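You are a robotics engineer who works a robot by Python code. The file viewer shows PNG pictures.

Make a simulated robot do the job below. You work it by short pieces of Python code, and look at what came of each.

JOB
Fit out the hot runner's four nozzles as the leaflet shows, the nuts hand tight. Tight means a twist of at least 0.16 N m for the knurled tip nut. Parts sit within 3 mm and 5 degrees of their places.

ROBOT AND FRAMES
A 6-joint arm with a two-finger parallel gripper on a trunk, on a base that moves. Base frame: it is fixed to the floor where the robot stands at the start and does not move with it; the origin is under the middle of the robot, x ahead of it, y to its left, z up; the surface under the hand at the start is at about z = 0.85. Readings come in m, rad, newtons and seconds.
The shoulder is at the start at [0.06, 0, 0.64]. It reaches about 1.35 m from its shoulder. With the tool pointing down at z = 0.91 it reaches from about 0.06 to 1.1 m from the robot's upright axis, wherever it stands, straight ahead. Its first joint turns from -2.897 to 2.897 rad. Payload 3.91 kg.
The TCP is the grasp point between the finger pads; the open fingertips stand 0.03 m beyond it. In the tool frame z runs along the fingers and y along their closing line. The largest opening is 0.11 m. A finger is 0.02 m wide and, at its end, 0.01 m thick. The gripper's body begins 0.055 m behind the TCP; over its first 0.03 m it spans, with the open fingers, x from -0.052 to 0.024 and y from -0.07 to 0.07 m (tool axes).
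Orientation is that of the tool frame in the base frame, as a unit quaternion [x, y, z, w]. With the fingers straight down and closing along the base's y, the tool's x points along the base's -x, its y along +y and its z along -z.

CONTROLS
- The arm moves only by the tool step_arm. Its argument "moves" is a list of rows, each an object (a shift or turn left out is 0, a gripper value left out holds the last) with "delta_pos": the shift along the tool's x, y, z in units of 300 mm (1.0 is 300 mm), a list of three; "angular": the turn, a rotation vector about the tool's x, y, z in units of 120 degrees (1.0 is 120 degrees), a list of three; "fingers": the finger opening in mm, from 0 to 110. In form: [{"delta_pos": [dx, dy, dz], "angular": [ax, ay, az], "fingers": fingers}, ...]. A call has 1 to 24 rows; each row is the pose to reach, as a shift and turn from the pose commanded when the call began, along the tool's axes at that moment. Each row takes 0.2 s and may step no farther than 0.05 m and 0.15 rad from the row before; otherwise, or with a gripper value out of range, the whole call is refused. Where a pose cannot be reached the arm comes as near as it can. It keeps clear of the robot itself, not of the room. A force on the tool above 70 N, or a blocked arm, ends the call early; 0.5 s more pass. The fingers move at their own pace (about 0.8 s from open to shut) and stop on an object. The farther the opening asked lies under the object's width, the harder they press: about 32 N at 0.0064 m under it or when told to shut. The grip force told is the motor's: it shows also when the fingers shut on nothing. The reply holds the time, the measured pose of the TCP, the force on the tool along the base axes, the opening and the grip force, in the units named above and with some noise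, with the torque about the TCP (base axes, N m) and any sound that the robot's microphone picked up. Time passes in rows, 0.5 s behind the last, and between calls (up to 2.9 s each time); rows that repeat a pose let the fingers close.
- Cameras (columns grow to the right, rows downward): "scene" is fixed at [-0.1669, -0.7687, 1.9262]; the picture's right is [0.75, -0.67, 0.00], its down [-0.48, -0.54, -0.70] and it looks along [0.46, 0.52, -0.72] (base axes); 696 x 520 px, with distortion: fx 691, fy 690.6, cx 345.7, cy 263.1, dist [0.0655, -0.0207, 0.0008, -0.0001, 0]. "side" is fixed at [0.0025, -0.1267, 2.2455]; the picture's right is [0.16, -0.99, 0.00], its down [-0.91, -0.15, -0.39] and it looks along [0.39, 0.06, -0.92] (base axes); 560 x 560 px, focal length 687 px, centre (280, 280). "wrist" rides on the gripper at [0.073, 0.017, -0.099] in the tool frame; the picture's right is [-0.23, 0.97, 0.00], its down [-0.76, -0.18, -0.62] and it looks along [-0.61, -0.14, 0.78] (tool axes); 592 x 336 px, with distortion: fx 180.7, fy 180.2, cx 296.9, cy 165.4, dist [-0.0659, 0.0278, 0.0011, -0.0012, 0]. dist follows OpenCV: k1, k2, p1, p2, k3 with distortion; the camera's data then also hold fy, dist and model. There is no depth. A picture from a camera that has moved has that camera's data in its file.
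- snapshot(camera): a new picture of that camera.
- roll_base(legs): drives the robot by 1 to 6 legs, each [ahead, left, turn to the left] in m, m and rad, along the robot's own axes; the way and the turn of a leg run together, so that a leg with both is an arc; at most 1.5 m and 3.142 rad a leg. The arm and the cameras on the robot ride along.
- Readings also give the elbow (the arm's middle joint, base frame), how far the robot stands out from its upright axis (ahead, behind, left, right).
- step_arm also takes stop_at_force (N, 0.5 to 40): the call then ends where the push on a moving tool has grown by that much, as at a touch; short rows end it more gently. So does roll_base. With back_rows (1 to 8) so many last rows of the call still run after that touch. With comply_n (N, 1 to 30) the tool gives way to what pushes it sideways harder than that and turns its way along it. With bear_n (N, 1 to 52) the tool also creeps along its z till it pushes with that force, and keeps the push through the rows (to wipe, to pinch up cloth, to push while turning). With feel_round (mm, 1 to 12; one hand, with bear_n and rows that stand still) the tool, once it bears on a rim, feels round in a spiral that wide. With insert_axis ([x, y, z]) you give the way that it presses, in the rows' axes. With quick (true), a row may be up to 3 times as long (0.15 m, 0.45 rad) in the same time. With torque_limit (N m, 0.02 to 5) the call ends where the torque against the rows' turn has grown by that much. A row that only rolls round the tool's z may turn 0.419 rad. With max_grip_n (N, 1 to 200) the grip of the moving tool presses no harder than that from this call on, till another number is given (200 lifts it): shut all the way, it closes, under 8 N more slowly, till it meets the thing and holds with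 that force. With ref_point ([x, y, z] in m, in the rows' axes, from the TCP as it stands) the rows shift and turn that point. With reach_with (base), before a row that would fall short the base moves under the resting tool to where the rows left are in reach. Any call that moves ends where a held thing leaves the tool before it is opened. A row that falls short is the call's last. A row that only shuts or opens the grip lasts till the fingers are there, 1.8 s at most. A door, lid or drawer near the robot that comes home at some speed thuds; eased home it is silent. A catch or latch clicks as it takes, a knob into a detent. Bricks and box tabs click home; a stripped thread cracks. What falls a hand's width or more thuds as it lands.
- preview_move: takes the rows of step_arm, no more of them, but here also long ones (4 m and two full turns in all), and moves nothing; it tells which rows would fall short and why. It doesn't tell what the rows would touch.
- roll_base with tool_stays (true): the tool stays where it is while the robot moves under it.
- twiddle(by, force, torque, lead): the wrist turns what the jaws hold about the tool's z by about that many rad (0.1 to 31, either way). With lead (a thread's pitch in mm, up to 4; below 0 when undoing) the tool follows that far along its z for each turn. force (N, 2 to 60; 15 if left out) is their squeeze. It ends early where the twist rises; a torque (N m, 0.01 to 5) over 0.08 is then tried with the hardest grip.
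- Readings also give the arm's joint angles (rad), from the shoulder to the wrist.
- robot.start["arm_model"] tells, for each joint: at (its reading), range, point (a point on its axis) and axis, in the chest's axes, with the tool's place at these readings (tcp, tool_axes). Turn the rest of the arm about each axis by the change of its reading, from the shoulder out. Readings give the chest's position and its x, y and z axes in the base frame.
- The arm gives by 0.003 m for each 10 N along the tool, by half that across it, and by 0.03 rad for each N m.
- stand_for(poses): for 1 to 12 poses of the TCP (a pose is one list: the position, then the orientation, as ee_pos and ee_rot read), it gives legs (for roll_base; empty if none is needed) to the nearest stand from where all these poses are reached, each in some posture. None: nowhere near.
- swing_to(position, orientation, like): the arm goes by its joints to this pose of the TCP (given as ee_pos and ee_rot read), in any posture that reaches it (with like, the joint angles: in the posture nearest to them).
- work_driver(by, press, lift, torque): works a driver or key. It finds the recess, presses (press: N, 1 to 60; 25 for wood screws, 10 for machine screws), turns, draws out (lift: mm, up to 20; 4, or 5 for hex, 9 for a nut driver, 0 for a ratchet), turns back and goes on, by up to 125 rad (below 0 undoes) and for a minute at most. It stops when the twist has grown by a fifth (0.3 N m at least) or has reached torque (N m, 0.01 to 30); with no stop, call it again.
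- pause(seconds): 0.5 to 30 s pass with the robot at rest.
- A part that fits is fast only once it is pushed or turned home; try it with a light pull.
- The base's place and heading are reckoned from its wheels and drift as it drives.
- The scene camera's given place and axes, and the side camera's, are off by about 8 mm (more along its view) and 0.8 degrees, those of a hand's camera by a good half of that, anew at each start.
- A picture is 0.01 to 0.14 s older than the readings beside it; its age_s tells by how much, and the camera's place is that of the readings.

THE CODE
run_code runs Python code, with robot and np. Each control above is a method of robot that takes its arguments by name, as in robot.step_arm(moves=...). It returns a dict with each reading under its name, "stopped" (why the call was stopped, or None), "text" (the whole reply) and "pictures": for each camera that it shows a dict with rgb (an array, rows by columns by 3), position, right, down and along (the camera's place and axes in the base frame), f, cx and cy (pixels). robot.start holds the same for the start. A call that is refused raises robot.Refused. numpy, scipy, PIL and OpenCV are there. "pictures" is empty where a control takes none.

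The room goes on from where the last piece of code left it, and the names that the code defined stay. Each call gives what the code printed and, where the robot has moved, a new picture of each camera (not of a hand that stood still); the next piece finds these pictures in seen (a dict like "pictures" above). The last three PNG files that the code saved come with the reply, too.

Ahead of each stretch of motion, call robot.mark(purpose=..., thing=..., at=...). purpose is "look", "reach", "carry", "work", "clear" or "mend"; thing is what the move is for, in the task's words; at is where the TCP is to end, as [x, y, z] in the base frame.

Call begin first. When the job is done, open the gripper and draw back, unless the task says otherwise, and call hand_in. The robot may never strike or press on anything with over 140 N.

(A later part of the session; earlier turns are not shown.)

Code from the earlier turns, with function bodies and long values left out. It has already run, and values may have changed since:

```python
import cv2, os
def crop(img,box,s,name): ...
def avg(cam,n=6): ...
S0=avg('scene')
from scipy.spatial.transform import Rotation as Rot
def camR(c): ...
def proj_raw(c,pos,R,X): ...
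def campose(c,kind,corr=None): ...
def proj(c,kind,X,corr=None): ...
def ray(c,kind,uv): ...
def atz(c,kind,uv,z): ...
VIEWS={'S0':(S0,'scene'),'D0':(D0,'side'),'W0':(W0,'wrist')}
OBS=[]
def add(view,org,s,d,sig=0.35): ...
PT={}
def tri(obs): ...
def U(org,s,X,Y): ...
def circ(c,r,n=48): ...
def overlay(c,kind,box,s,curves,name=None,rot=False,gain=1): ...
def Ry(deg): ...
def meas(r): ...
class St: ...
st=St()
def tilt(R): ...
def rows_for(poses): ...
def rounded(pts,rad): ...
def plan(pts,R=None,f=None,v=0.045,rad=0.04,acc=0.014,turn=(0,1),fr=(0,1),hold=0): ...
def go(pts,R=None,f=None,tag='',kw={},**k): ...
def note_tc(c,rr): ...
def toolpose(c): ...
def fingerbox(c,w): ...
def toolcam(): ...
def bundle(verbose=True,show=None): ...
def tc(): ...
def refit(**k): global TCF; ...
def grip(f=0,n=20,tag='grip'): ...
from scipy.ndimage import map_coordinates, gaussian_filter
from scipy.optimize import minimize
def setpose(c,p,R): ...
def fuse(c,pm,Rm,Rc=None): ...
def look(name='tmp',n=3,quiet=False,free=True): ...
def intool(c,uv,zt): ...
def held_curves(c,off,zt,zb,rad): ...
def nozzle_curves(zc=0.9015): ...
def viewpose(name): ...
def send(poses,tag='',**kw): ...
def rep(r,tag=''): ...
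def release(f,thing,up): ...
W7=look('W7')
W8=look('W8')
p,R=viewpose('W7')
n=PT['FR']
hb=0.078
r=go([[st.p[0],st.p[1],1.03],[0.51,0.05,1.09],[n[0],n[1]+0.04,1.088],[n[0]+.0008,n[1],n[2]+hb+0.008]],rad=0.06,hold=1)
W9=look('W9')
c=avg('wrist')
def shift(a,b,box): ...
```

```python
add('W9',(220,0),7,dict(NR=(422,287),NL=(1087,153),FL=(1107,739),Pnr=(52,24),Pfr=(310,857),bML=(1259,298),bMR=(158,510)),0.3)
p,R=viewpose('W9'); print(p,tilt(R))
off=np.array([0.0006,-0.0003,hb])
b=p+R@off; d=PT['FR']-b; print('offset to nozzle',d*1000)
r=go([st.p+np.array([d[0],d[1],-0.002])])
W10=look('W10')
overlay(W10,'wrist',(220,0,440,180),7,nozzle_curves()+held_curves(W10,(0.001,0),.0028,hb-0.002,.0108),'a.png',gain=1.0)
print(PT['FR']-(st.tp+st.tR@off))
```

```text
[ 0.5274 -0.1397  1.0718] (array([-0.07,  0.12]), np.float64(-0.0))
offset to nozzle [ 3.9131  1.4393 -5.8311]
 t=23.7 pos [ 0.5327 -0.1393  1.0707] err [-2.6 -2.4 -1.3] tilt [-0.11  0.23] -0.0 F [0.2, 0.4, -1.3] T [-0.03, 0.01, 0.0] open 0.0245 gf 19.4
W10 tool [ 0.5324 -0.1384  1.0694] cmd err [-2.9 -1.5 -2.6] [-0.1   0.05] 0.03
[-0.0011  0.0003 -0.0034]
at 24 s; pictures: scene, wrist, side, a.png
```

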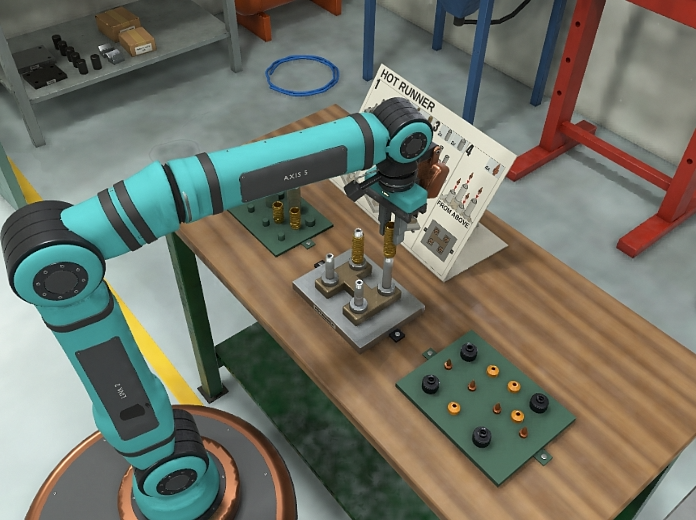

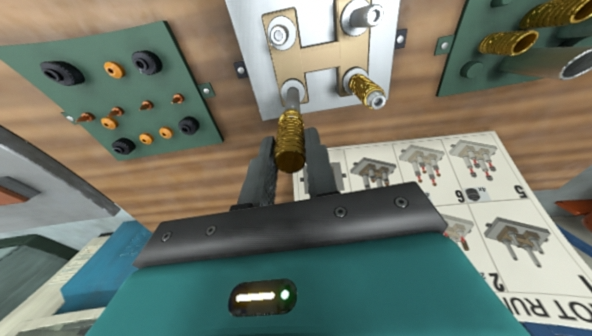

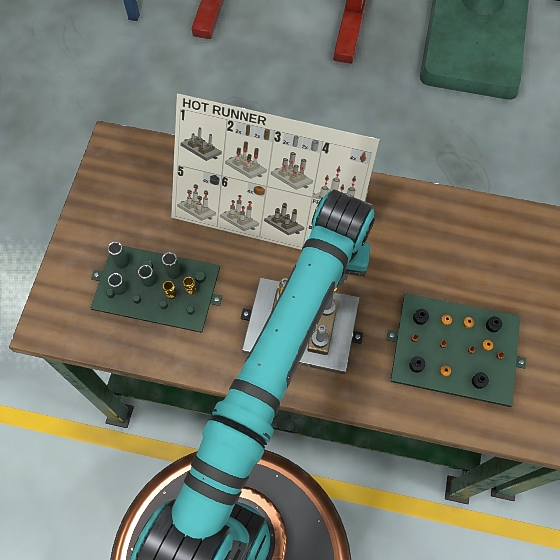

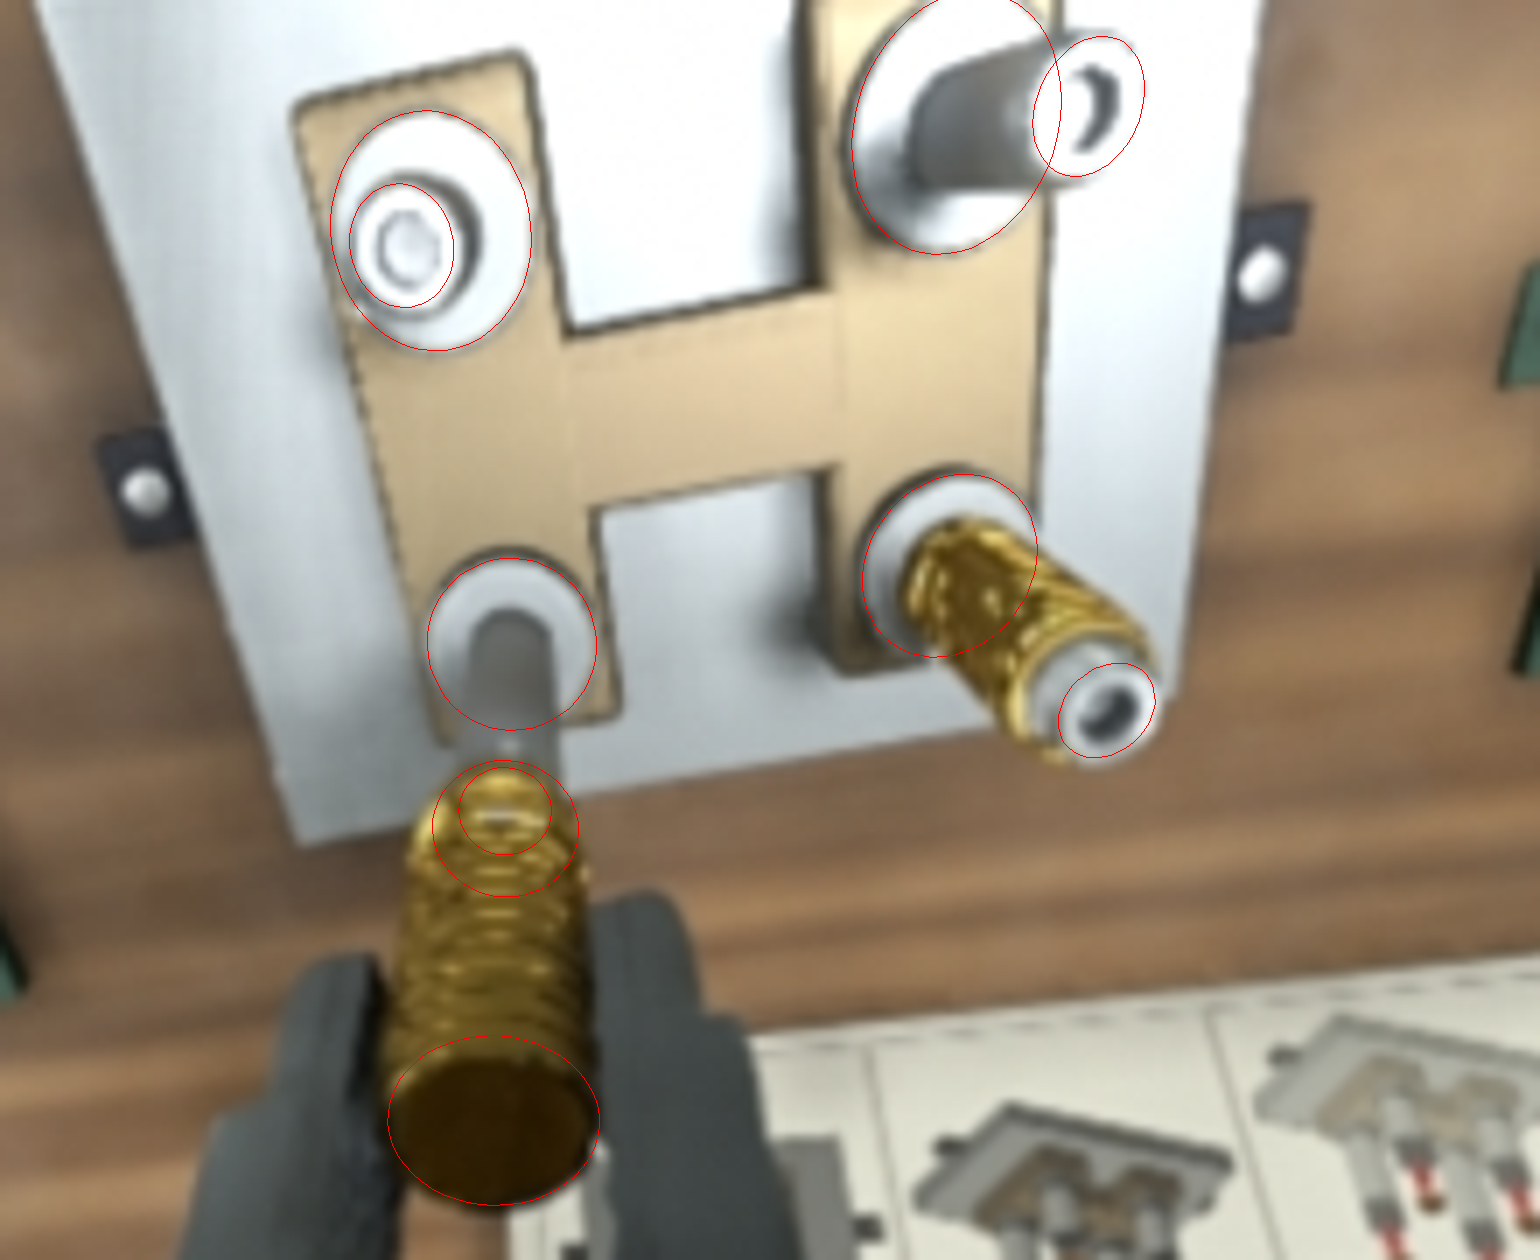

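```python
def slide(dxy,zend_true,force=6,first=0.002,tag='slide',**kw):
    x,y=st.p[:2]+np.array(dxy); z0=st.p[2]; ze=zend_true-st.err[2]
    n=int(min(22,np.ceil((z0-first-ze)/0.005)))
    zs=np.r_[z0-first,np.linspace(z0-first,ze,n+1)[1:]]
    return send([(np.array([x,y,z]),st.R,None) for z in zs],tag,stop_at_force=force,**kw)
r=slide([-0.0009,0.0005],0.9015+hb-0.003,first=0.001)
W11=look('W11',free=False)
overlay(W11,'wrist',(200,0,480,220),5,nozzle_curves(),'a.png')
```

```text
slide t=27.8 pos [ 0.5325 -0.1377  0.9998] err [-1.9 -1.3 20.7] tilt [-0.11  0.23] -0.0 F [-1.5, -0.5, -1.3] T [0.0, 0.0, 0.0] open 0.0245 gf 19.3
    ["stopped in row 18: the force on the tool changed by as much as was asked; the commanded pose now lies on the row's line, as far along as the tool got"]
W11 tool [ 0.5332 -0.1375  1.    ] cmd err [-1.2 -1.1  0.2] [-0.09  0.17] 0.05
at 28 s; pictures: scene, wrist, side, a.png
```

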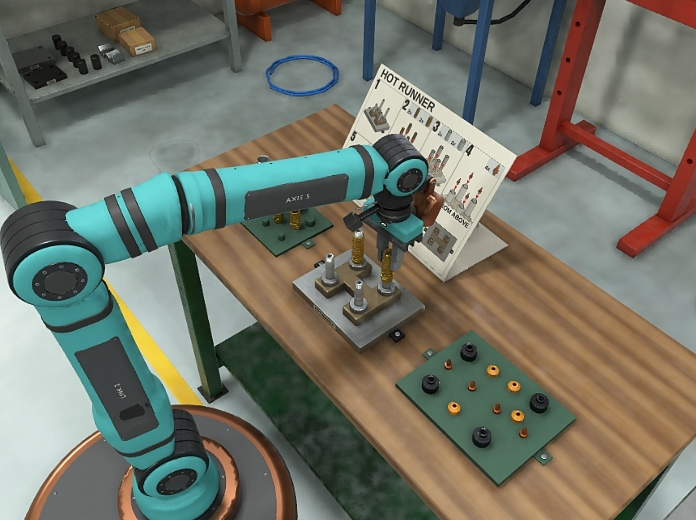

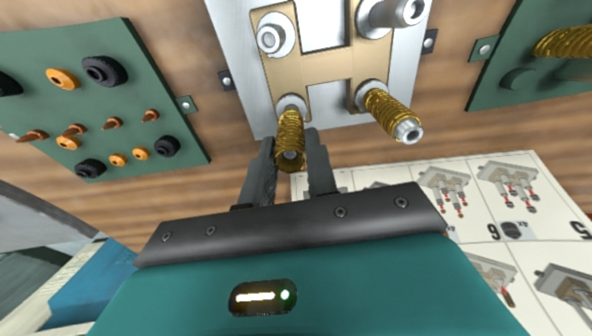

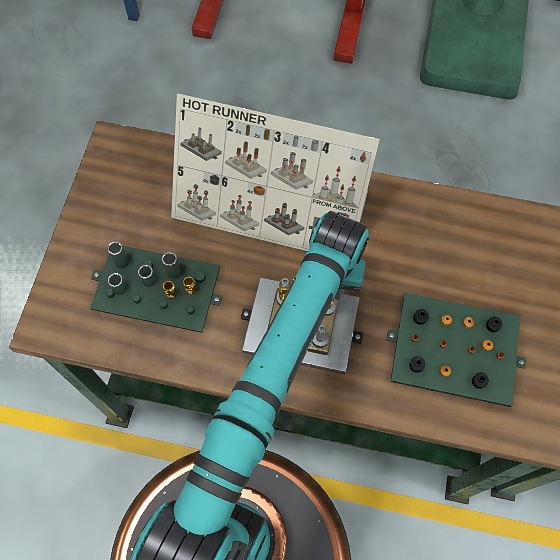

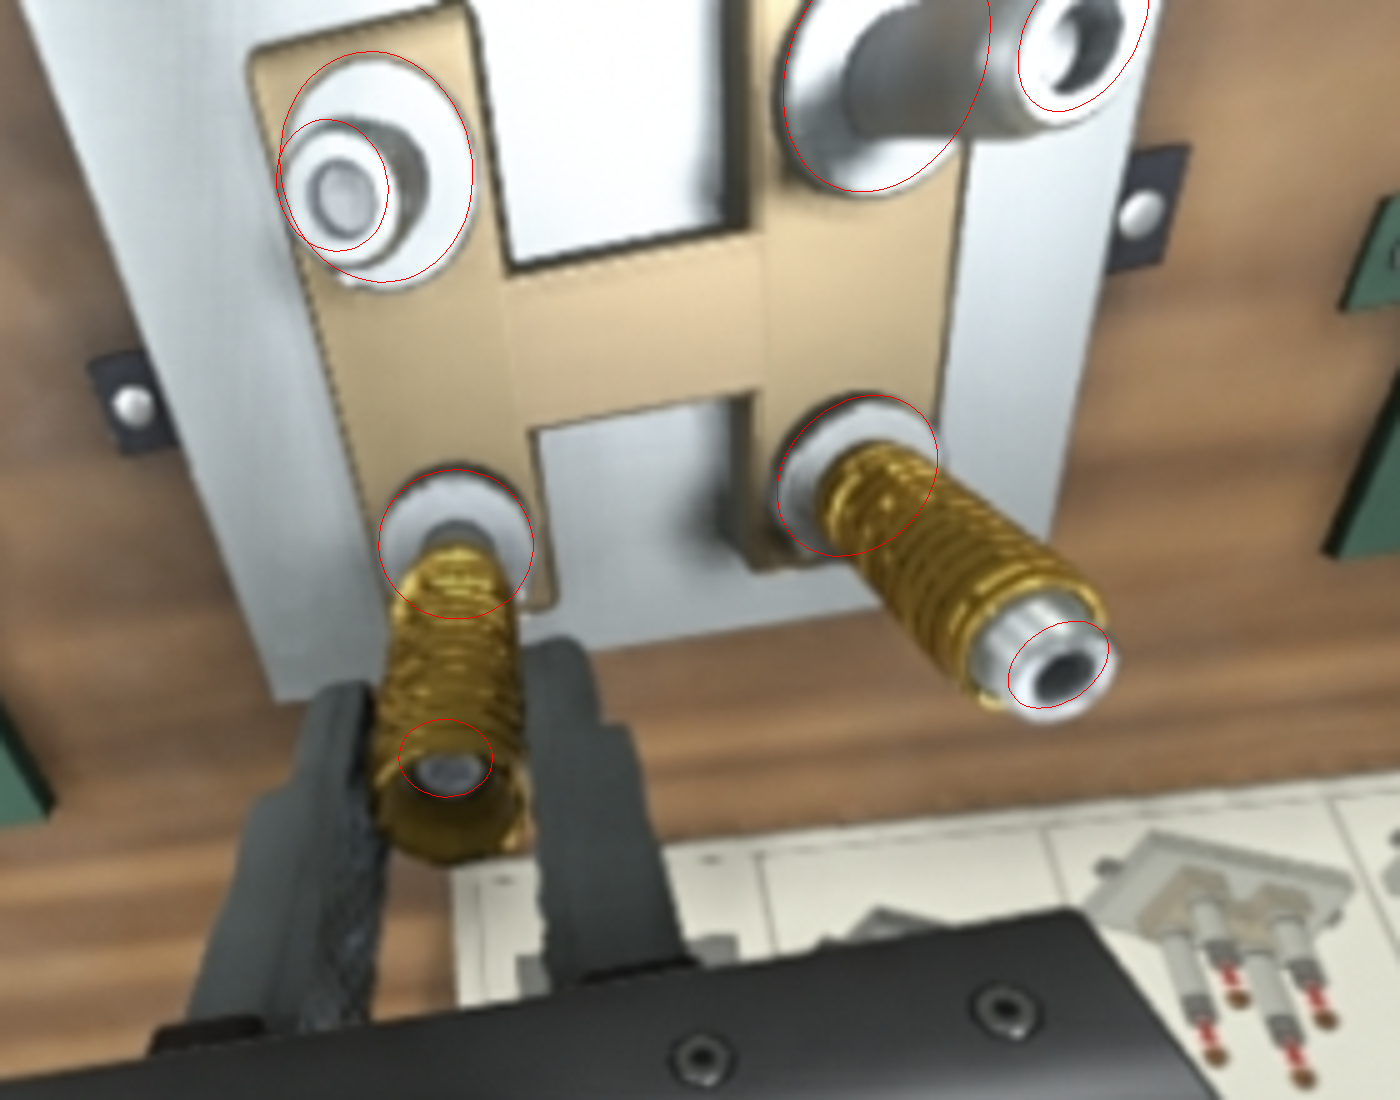

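```python
r=slide([-0.0013,-0.0001],0.9015+hb-0.003,first=0.001)
W12=look('W12',free=False)
overlay(W12,'wrist',(200,0,480,220),5,nozzle_curves(),'a.png')
```

```text
slide t=29.9 pos [ 0.5324 -0.1373  0.9823] err [-0.7 -0.8  6. ] tilt [-0.11  0.11] -0.0 F [0.1, 0.0, 0.7] T [-0.01, 0.0, -0.03] open 0.0245 gf 19.4
    ["stopped in row 6: the force on the tool changed by as much as was asked; the commanded pose now lies on the row's line, as far along as the tool got"]
W12 tool [ 0.5326 -0.1381  0.981 ] cmd err [-0.5 -1.5 -1.3] [-0.15  0.04] 0.02
at 30 s; pictures: scene, wrist, side, a.png
```

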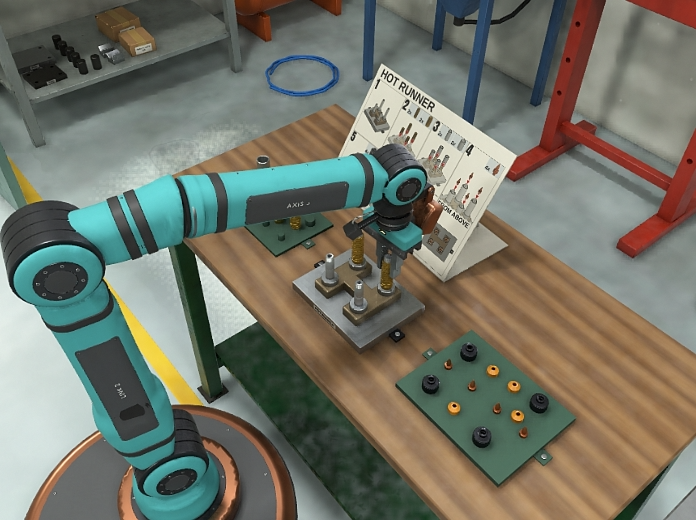

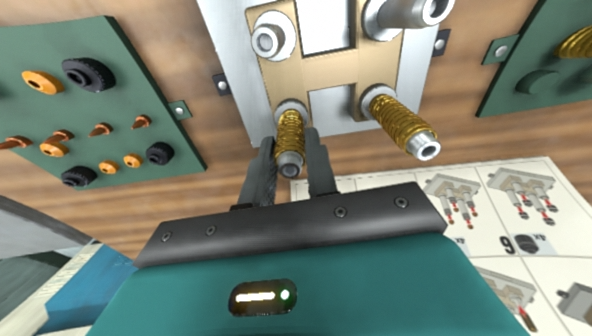

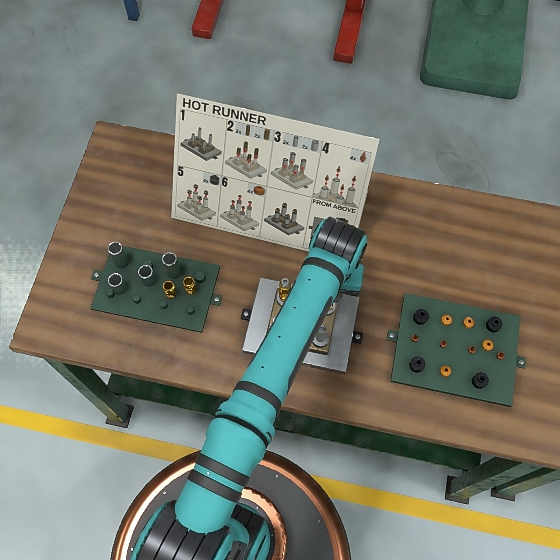

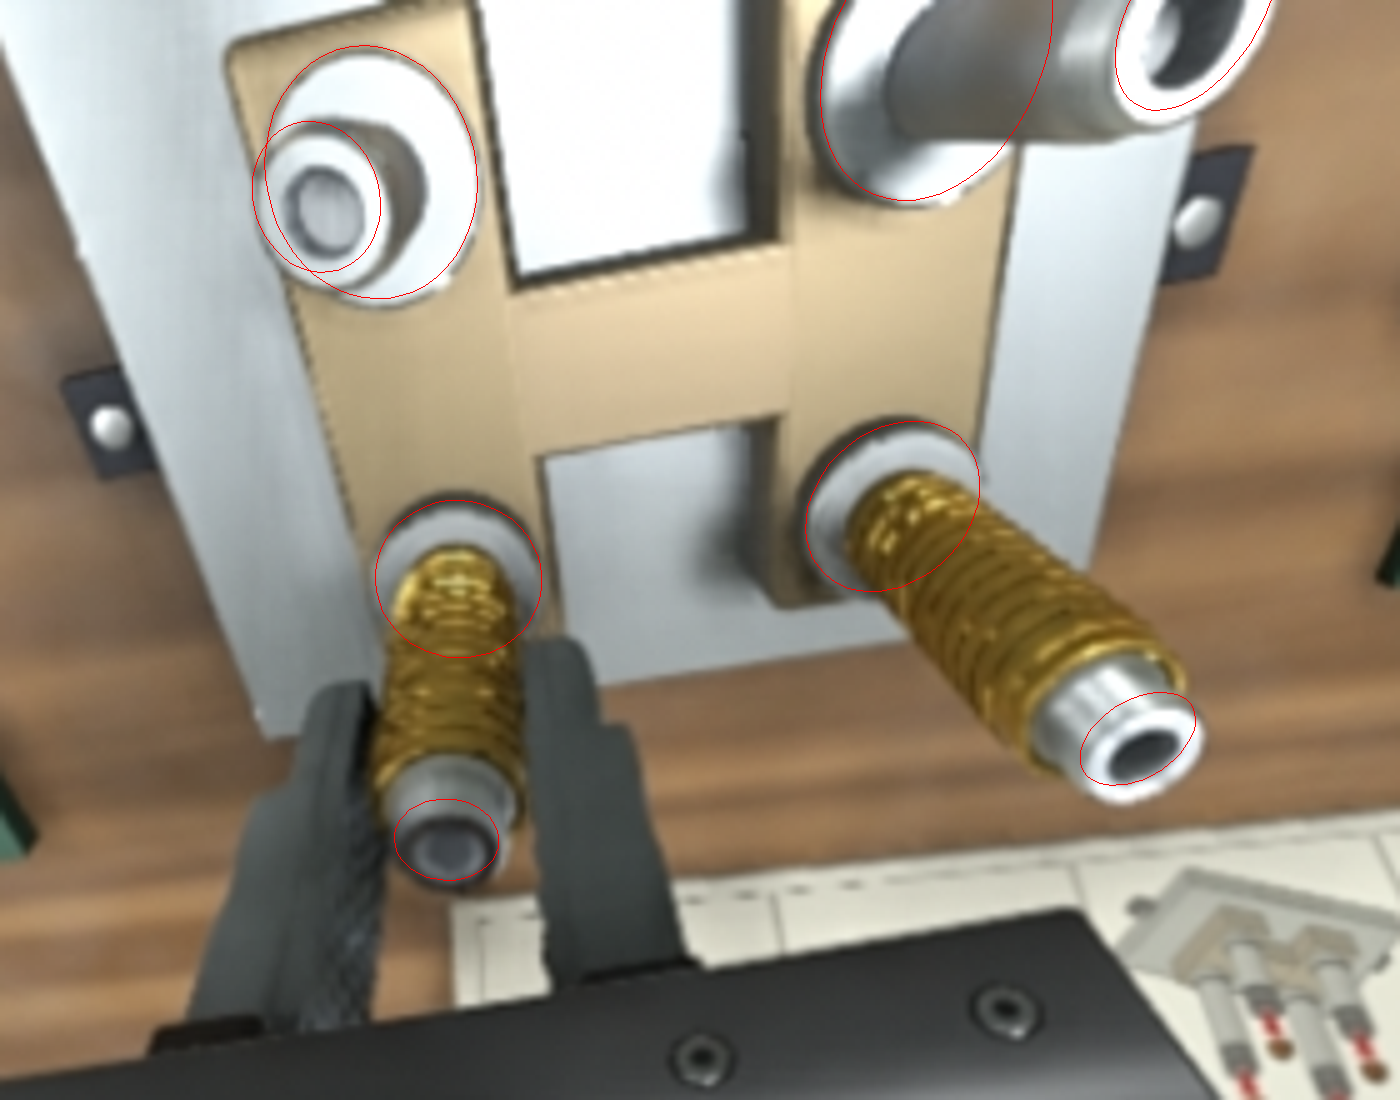

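```python
def ringfit(c,kind,P,radii,search=0.003,arc=None,pol=None,R=None,blur=0.6,cap=40):
    # centre (in the horizontal plane through P) of concentric circles, by radial edge strength
    G=gaussian_filter(c['rgb'].astype(float),(blur,blur,0))
    a=np.radians(np.linspace(0,360,48,endpoint=False) if arc is None else np.linspace(arc[0],arc[1],32))
    u=np.stack([np.cos(a),np.sin(a),0*a],1)
    if R is not None: u=u@R.T
    E=np.eye(3) if R is None else R
    def score(d):
        C=np.array(P)+E@np.array([d[0],d[1],0]); s=0
        for i,r in enumerate(radii):
            uv=proj(c,kind,np.r_[C+(r-.0005)*u,C+(r+.0005)*u])
            v=np.stack([map_coordinates(G[...,k],uv[:,::-1].T,order=1,mode='nearest') for k in range(3)],1)
            g=v[len(a):]-v[:len(a)]
            if pol is None or pol[i]==0: g=np.sqrt((g**2).mean(1))
            else: g=pol[i]*g.mean(1)
            s+=(cap*np.arcsinh(g/cap*2)).mean()
        return s
    gs=np.arange(-search,search+1e-6,.0005); best=max(((score((x,y)),x,y) for x in gs for y in gs))
    o=minimize(lambda d:-score(d/1000),np.array(best[1:])*1000,method='Nelder-Mead',options=dict(xatol=.02,fatol=.01,initial_simplex=np.array(best[1:])*1000+np.array([[0,0],[.3,0],[0,.3]])))
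    C=np.array(P)+E@np.array([o.x[0],o.x[1],0])/1000
    return C,proj(c,kind,C)[0],-o.fun
for v in ['W1','W5','W6','W9']:
    for o in OBS:
        if o[0]==v and o[1] in('FL','FR','NL','NR'):
            C,uv,s=ringfit(VIEWS[v][0],'wrist',PT[o[1]],[.004],pol=[1],search=.002); print(v,o[1],(uv-o[2]).round(2),((C-PT[o[1]])*1000).round(2),round(s))
for v in ['W10','W11','W12']:
    for k in('FL','FR','NR'):
        C,uv,s=ringfit(VIEWS[v][0],'wrist',PT[k],[.004],pol=[1],search=.002); print(v,k,((C-PT[k])*1000).round(2),round(s))
```

```text
W1 NR [0.45 0.34] [ 0.37 -0.93  0.  ] 66
W1 NL [ 0.02 -0.29] [-0.33 -1.15  0.  ] 67
W1 FR [0.03 0.64] [ 0.61 -1.37  0.  ] 30
W1 FL [0.19 0.36] [ 0.74 -0.78  0.  ] 46
W5 NR [-0.09  0.73] [ 0.66 -0.75  0.  ] 83
W5 NL [-1.08  0.36] [ 0.11 -1.49  0.  ] 20
W5 FR [-0.11  0.28] [ 0.44 -0.73  0.  ] 42
W6 NL [0.11 0.24] [0.23 0.38 0.  ] 56
W6 FR [-0.4   0.47] [ 0.46 -0.46  0.  ] 58
W6 FL [ 2.09 -2.12] [-1.63  2.02  0.  ] 25
W9 NR [-0.29  0.3 ] [ 0.54 -0.23  0.  ] 30
W9 NL [0.18 0.14] [ 0.23 -0.08  0.  ] 49
W9 FL [0.25 0.36] [1.12 0.28 0.  ] 59
W10 FL [0.65 0.47 0.  ] 58
W10 FR [-0.45 -0.76  0.  ] 4
W10 NR [0.48 0.35 0.  ] 28
W11 FL [2.13 1.11 0.  ] 71
W11 FR [-3.31  1.19  0.  ] 6
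W11 NR [1.54 0.78 0.  ] 55
W12 FL [2.58 1.22 0.  ] 82
W12 FR [-0.24  2.01  0.  ] 22
W12 NR [1.45 0.51 0.  ] 60
at 30 s; pictures: none, as the robot has not moved
```

```python
release(35,'long heater coil',1.04)
st.p=st.p+np.array([-0.001,-0.001,0])
h=PT['H3']; g=np.array([h[0],h[1],0.909])
robot.mark(purpose='reach',thing='short heater coil',at=g.tolist())
r=go([[st.p[0],st.p[1],1.065],[g[0],g[1]-0.09,1.055],[g[0],g[1],1.0],[g[0],g[1],0.95]],Ry(-20),rad=0.04,turn=(.2,.85))
W13=look('W13')
def tray_curves(): return [circ(PT[k],.0108) for k in['H2','H3']]+[circ(PT[k],.015) for k in['S1','S2','S3','S4']]
overlay(W13,'wrist',(220,50,420,210),5,tray_curves(),'a.png',gain=1.2)
C,uv,s=ringfit(W13,'wrist',PT['H3'],[.0093],pol=[1]); print((C-PT['H3'])*1000,s, 'to go',(C-st.tp)*1000)
```

```text
open t=30.4 pos [ 0.532  -0.1377  0.9821] err [-1.1 -1.2 -0.2] tilt [-0.11  0.11] -0.0 F [-0.4, 0.2, 0.4] T [0.01, 0.01, -0.04] open 0.0356 gf 0.1
    ['mean force: [-0.18, 0.13, 0.62]']
 t=33.5 pos [0.5404 0.1596 0.9492] err [ 1.4  1.  -0.8] tilt [0. 0.] -20.04 F [0.1, 0.4, -0.5] T [0.04, -0.01, -0.02] open 0.0356 gf 0.1
W13 tool [0.5408 0.1594 0.9489] cmd err [ 1.8  0.8 -1.1] [-0.03 -0.01] -20.07
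[0.8725 0.5792 0.    ] 35.41827910952002 to go [ -0.9035  -0.2037 -44.9956]
at 33 s; pictures: scene, wrist, side, a.png
```

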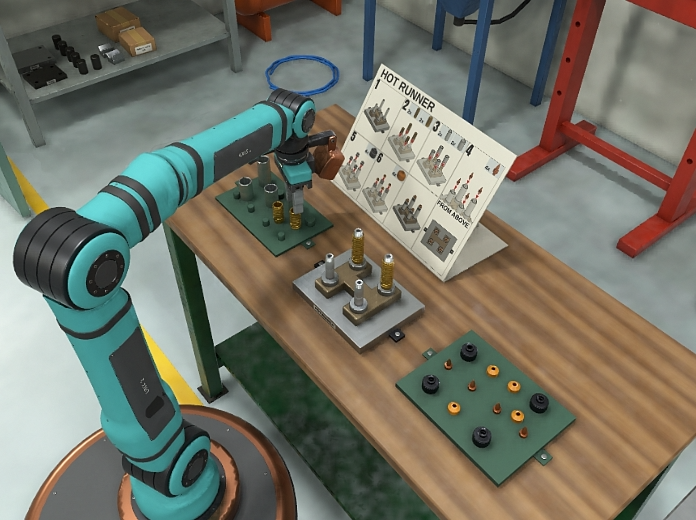

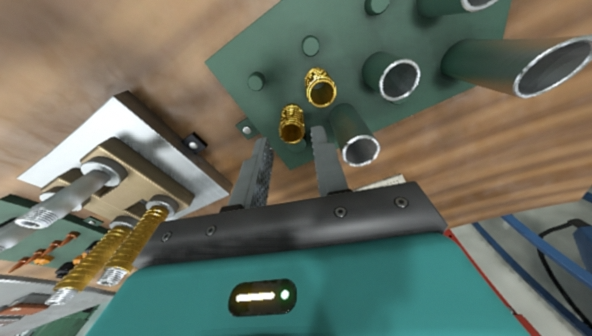

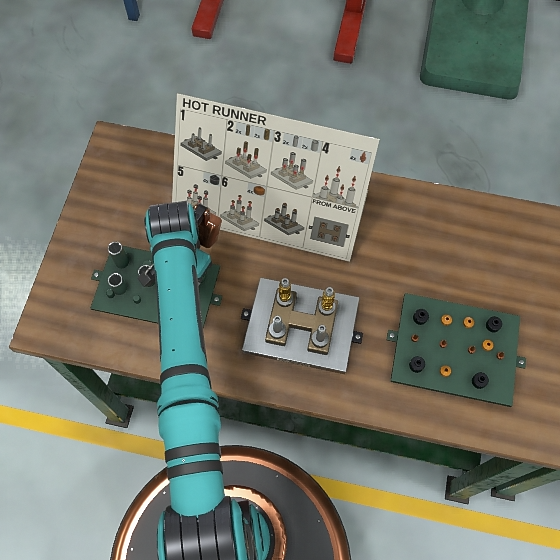

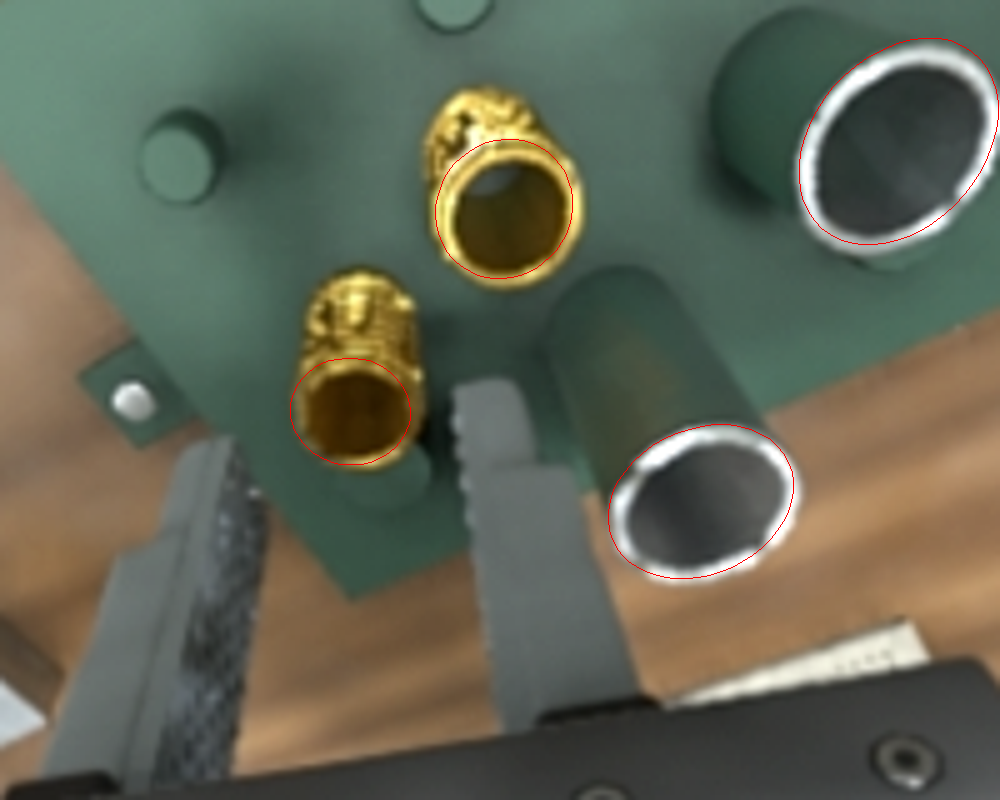

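```python
add('W13',(220,50),5,dict(H3=(356,414),H2=(509,216),S3=(901,146),S4=(705,501),bLR=(133,401),Lfr=(353,602)),0.35)
d=C-st.tp
r=go([st.p+np.array([d[0]-.0003,d[1],d[2]+0.005])])
r=grip(0,20)
W14=look('W14')
zt=st.tp[2]-PT['H3'][2]
def heldfit(c,zt,radii,pol,search=.003,arc=None):
    T=toolcam(); T['rgb']=c['rgb']; C,uv,s=ringfit(T,'wrist',[0,0,zt],radii,pol=pol,search=search,arc=arc); return C,s
print('zt',zt,heldfit(W14,zt,[.0093],[1]))
hb=zt+0.0503
n=PT['NL']
robot.mark(purpose='carry',thing='short heater coil',at=[n[0],n[1],0.9015+hb])
r=go([[st.p[0],st.p[1],1.0],[n[0]+0.01,n[1]+0.05,1.04],[n[0],n[1],n[2]+hb+0.008]],Ry(0),rad=0.06,turn=(.2,.85),hold=1)
W15=look('W15')
off,s=heldfit(W15,zt,[.0093],[1]); print(off,s)
overlay(W15,'wrist',(170,40,370,220),6,nozzle_curves()+held_curves(W15,off,zt,hb-0.002,.0108),'a.png')
for k in('FL','FR','NR'):
    C,uv,s=ringfit(W15,'wrist',PT[k],[.004],pol=[1],search=.003); print(k,((C-PT[k])*1000).round(2),round(s))
```

```text
t=34.7 pos [0.5375 0.1594 0.908 ] err [-0.3  1.  -2. ] tilt [0. 0.] -20.04 F [0.3, 0.8, 0.2] T [-0.01, 0.01, -0.01] open 0.0356 gf 0.0
grip t=36.2 pos [0.537  0.1591 0.9077] err [-0.8  0.7 -2.3] tilt [0.17 0.32] -20.04 F [-0.8, -0.9, 0.4] T [-0.02, -0.04, -0.03] open 0.0243 gf 18.7
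    ['mean force: [0.11, 0.34, 0.29]']
W14 tool [0.5377 0.1585 0.9082] cmd err [-0.1  0.  -1.8] [0.07 0.18] -20.03
zt 0.004284278418638543 (array([-0.0017, -0.0007,  0.0043]), np.float64(24.486730210778337))
 t=38.6 pos [ 0.464  -0.0444  1.0248] err [-0.2 -0.2 -1.9] tilt [0.   0.23] -0.0 F [-0.8, -0.8, -0.7] T [0.02, 0.01, 0.0] open 0.0243 gf 18.4
W15 tool [ 0.4643 -0.0444  1.0246] cmd err [ 0.1 -0.3 -2.2] [-0.03  0.11] 0.04
[-0.002   0.001   0.0043] 28.97827204700599
FL [ 1.45 -1.57  0.  ] 47
FR [ 0.21 -1.38  0.  ] 23
NR [ 0.51 -0.82  0.  ] 56
at 39 s; pictures: scene, wrist, side, a.png
```

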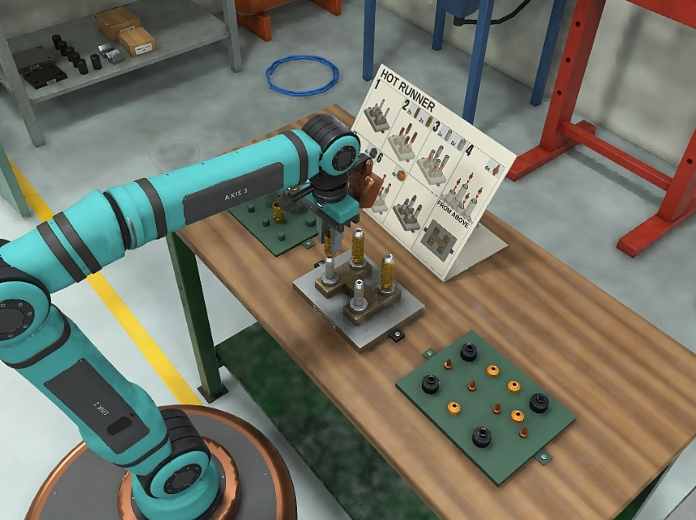

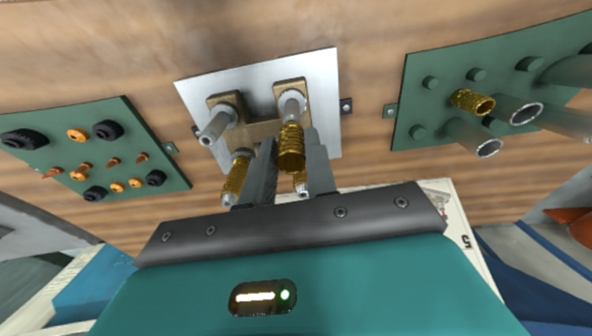

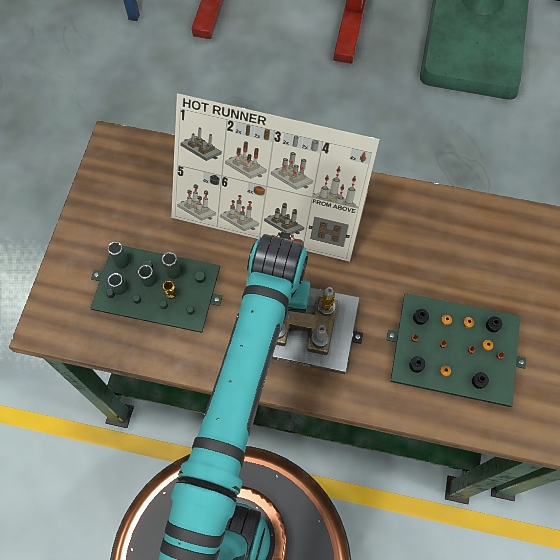

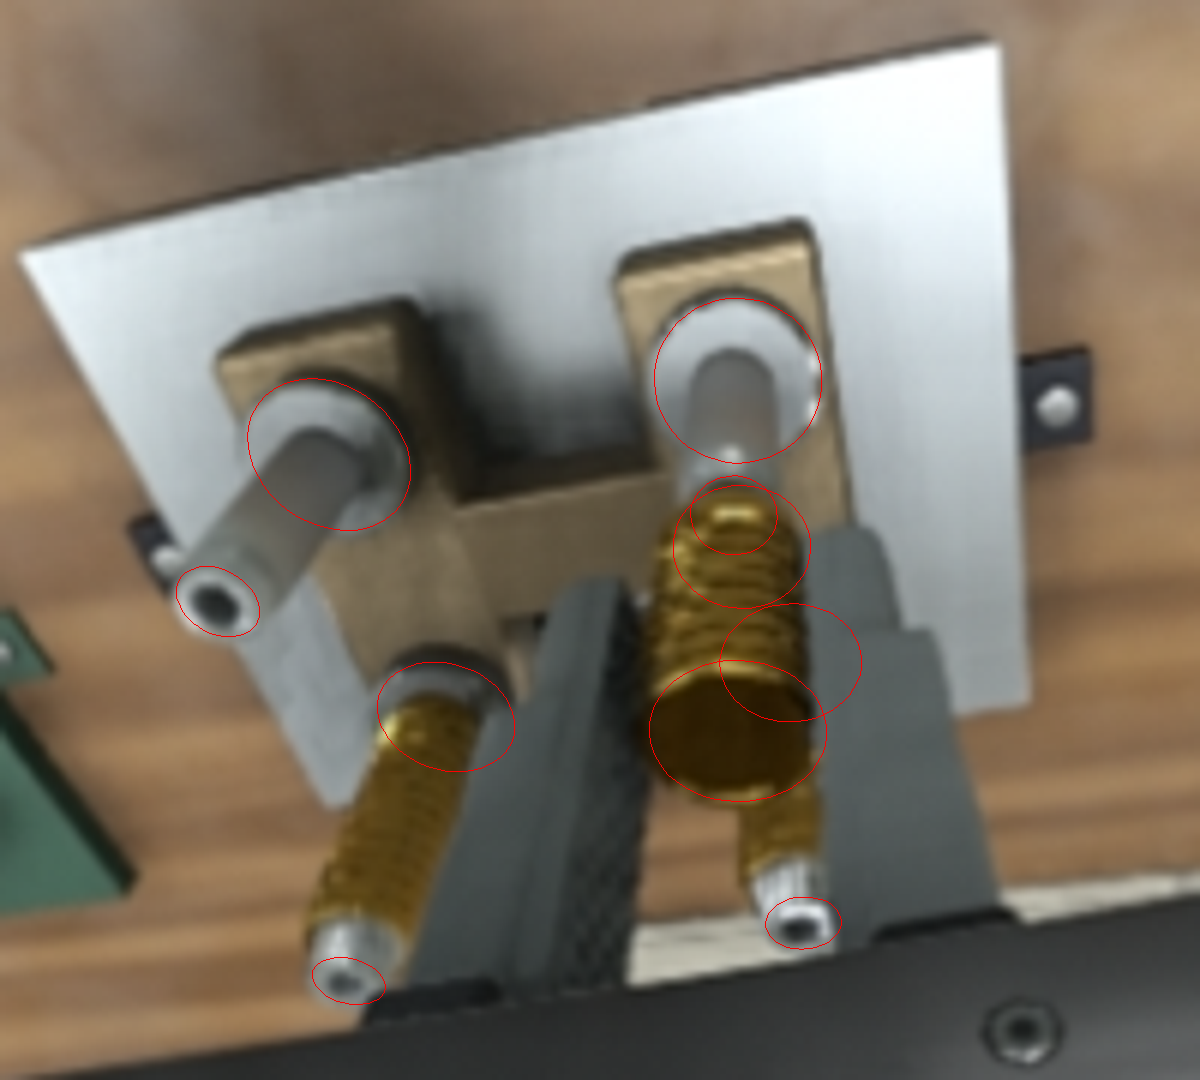

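```python
add('W15',(170,40),6,dict(NR=(215,605),FL=(799,928),FR=(345,983),Pnr=(17,254),Pnl=(1001,44),Pfl=(1031,704),bML=(1056,406),Pfr=(333,812)),0.3)
p,R=viewpose('W15'); d=PT['NL']-(p+R@np.array([-.0017,-.0002,hb])); print(p,d*1000)
r=slide([d[0]-0.0003,d[1]],0.9015+hb-0.003,first=0.002)
W16=look('W16',free=False)
overlay(W16,'wrist',(150,40,370,240),4,nozzle_curves(),'a.png'); print('expected',0.9015+hb)
```

```text
[ 0.4645 -0.0441  1.0238] [-1.9603 -0.0093 -5.0947]
slide t=42.4 pos [ 0.4616 -0.0432  0.9578] err [-0.3  1.   2.6] tilt [0.   0.11] -0.0 F [0.8, 0.1, 0.1] T [-0.08, 0.0, 0.01] open 0.0243 gf 19.0
    ["stopped in row 15: the force on the tool changed by as much as was asked; the commanded pose now lies on the row's line, as far along as the tool got"]
W16 tool [ 0.4617 -0.0436  0.9578] cmd err [-0.3  0.5  0. ] [-0.04  0.04] -0.02
expected 0.9560842784186385
at 42 s; pictures: scene, wrist, side, a.png
```

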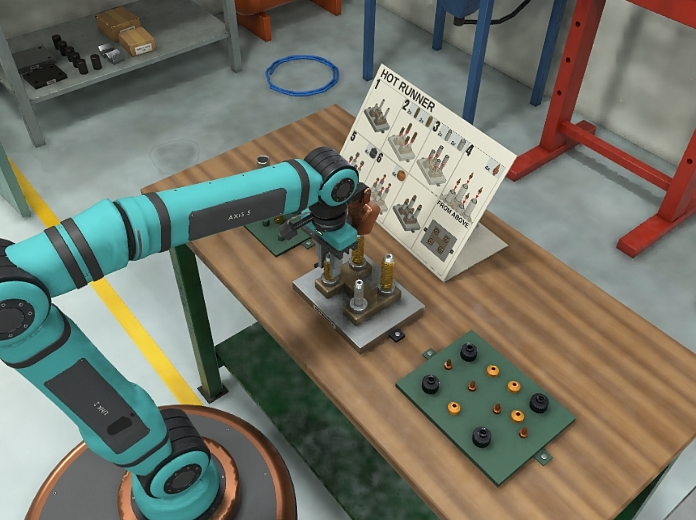

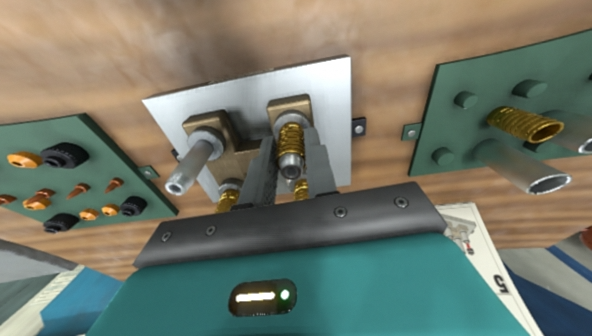

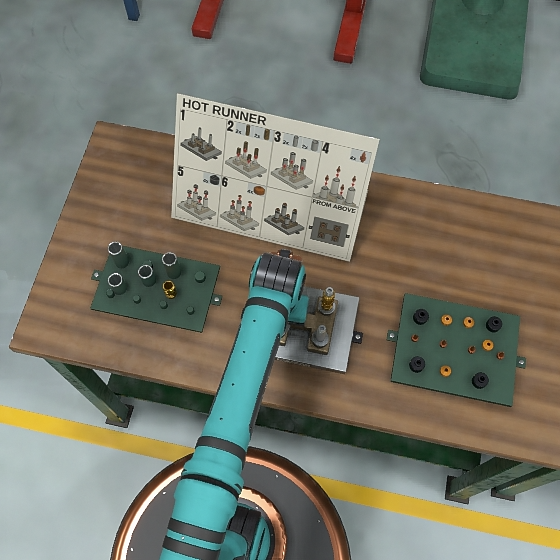

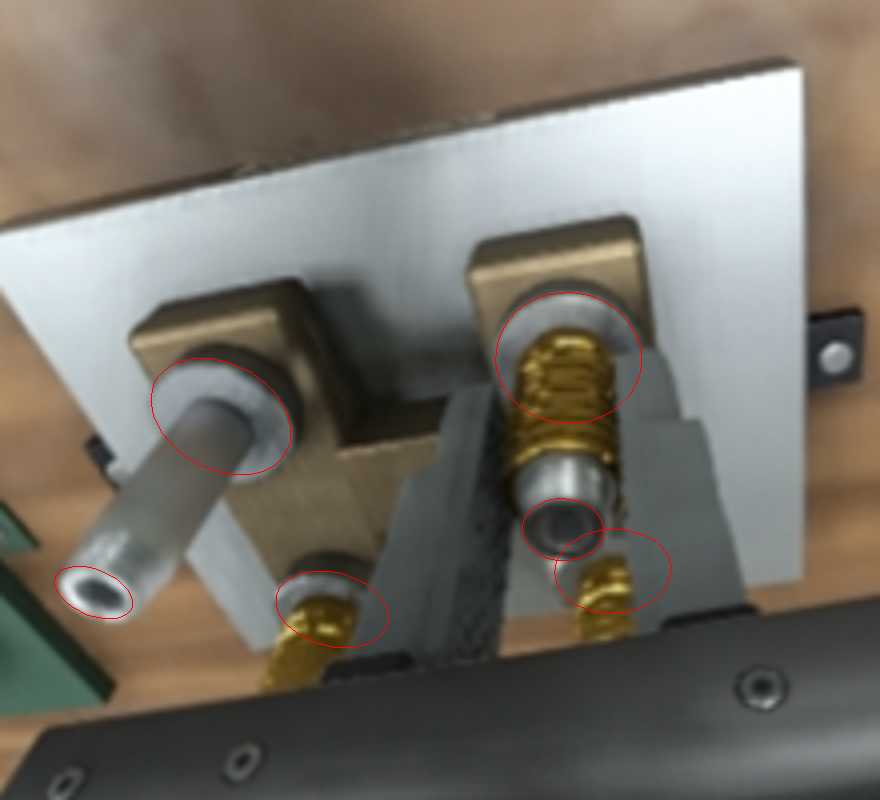

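```python
add('W16',(150,40),4,dict(NR=(97,592),NL=(562,526),Pnl=(804,68),Pfl=(803,581),bML=(836,357)),0.35)
release(36,'short heater coil',1.02)
h=PT['H2']; g=np.array([h[0],h[1],0.909])
robot.mark(purpose='reach',thing='second short heater coil',at=g.tolist())
r=go([[st.p[0],st.p[1],1.035],[g[0]-0.03,g[1]-0.1,1.03],[g[0],g[1],1.0],[g[0],g[1],0.95]],rad=0.04)
W17=look('W17')
C,uv,s=ringfit(W17,'wrist',PT['H2'],[.0093],pol=[1]); d=C-st.tp; print((C-PT['H2'])*1000,s, 'to go',d*1000)
assert np.abs(d[:2]).max()<0.006 and s>20
r=go([st.p+np.array([d[0],d[1],d[2]+0.005])])
r=grip(0,20)
W18=look('W18')
zt=st.tp[2]-PT['H2'][2]; print('zt',zt,heldfit(W18,zt,[.0093],[1]))
hb=zt+0.0503
n=PT['NR']
robot.mark(purpose='carry',thing='second short heater coil',at=[n[0],n[1],0.9015+hb])
r=go([[st.p[0],st.p[1],1.01],[0.475,0.03,1.045],[n[0],n[1]+0.04,1.042],[n[0]+.001,n[1],n[2]+hb+0.009]],rad=0.06,hold=1)
W19=look('W19')
off,s=heldfit(W19,zt,[.0093],[1]); print(off,s)
overlay(W19,'wrist',(220,40,420,220),6,nozzle_curves()+held_curves(W19,(0,-.0002),zt,hb-0.002,.0108),'a.png')
for k in('FL','FR','NL'):
    C,uv,s=ringfit(W19,'wrist',PT[k],[.004],pol=[1],search=.003); print(k,((C-PT[k])*1000).round(2),round(s))
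```

```text
open t=43.0 pos [ 0.4625 -0.0432  0.9568] err [ 0.6  1.  -1. ] tilt [0.   0.11] -0.0 F [-0.6, -0.1, 0.2] T [0.02, -0.03, -0.03] open 0.036 gf 0.0
    ['mean force: [0.5, 0.32, 0.17]']
 t=45.6 pos [0.5255 0.2023 0.9506] err [2.3 3.1 0.6] tilt [0.   0.11] -0.0 F [0.1, 0.1, -0.7] T [-0.03, 0.0, 0.0] open 0.036 gf 0.1
W17 tool [0.5258 0.2019 0.9507] cmd err [2.7 2.8 0.7] [-0.03 -0.01] -0.04
[-9.3131 -2.2275  0.    ] 3.944988366234894 to go [-11.9684  -4.9776 -46.9627]
Traceback (most recent call last):
  File "code30", line 9, in <module>
    assert np.abs(d[:2]).max()<0.006 and s>20
           ^^^^^^^^^^^^^^^^^^^^^^^^^^^^^^^^^^
AssertionError
at 46 s; pictures: scene, wrist, side
```

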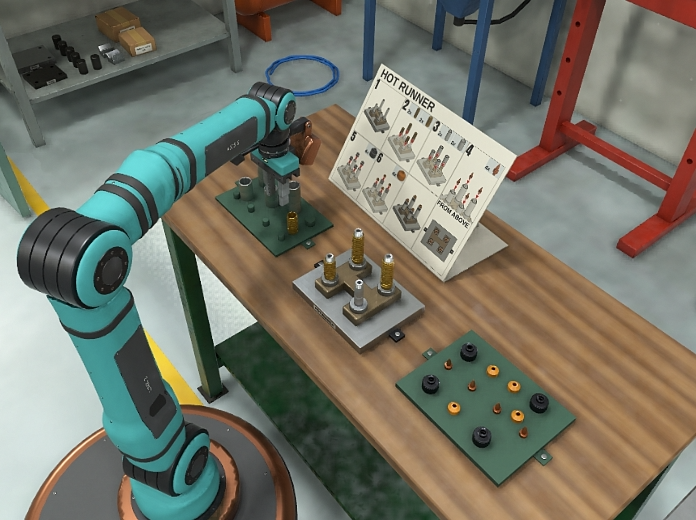

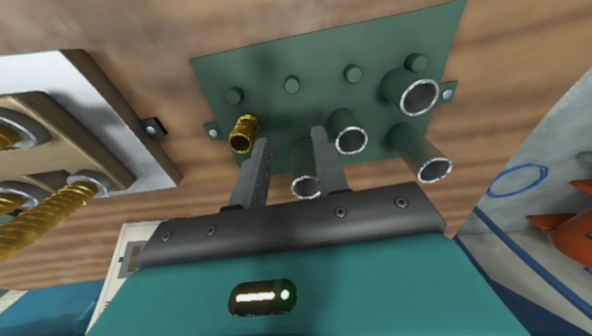

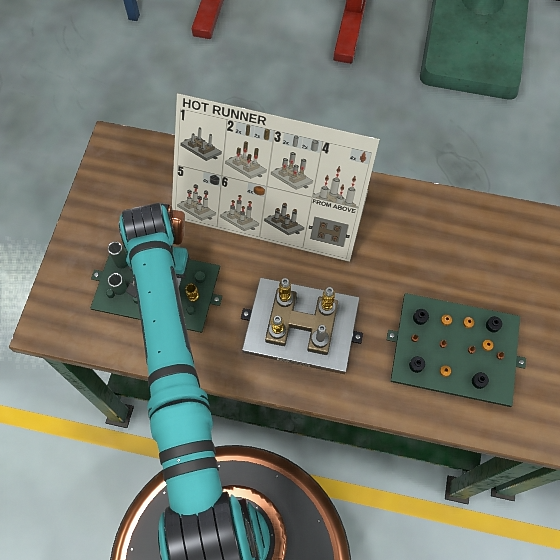

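```python
Sx=avg('scene'); Dx=avg('side')
P0=atz(W17,'wrist',(240,142),0.9038); C,uv,s=ringfit(W17,'wrist',P0,[.0093],pol=[1]); print(C,s)
PT['H2b']=C
cs=[circ(C,.0108),circ([C[0],C[1],.856],.0108)]+[circ(PT[k],.015) for k in['S1','S2','S3','S4']]
overlay(W17,'wrist',(180,40,470,210),4,cs,'a.png',gain=1.2)
overlay(Sx,'scene',(210,160,340,260),7,cs,'b.png')
A=np.abs(Sx['rgb'].astype(int)-S0['rgb'].astype(int)).max(2); print('right tray change',A[325:490,390:580].max())
```

```text
[0.5248 0.1508 0.9038] 43.895265896782206
right tray change 69
at 46 s; pictures: a.png, b.png
```

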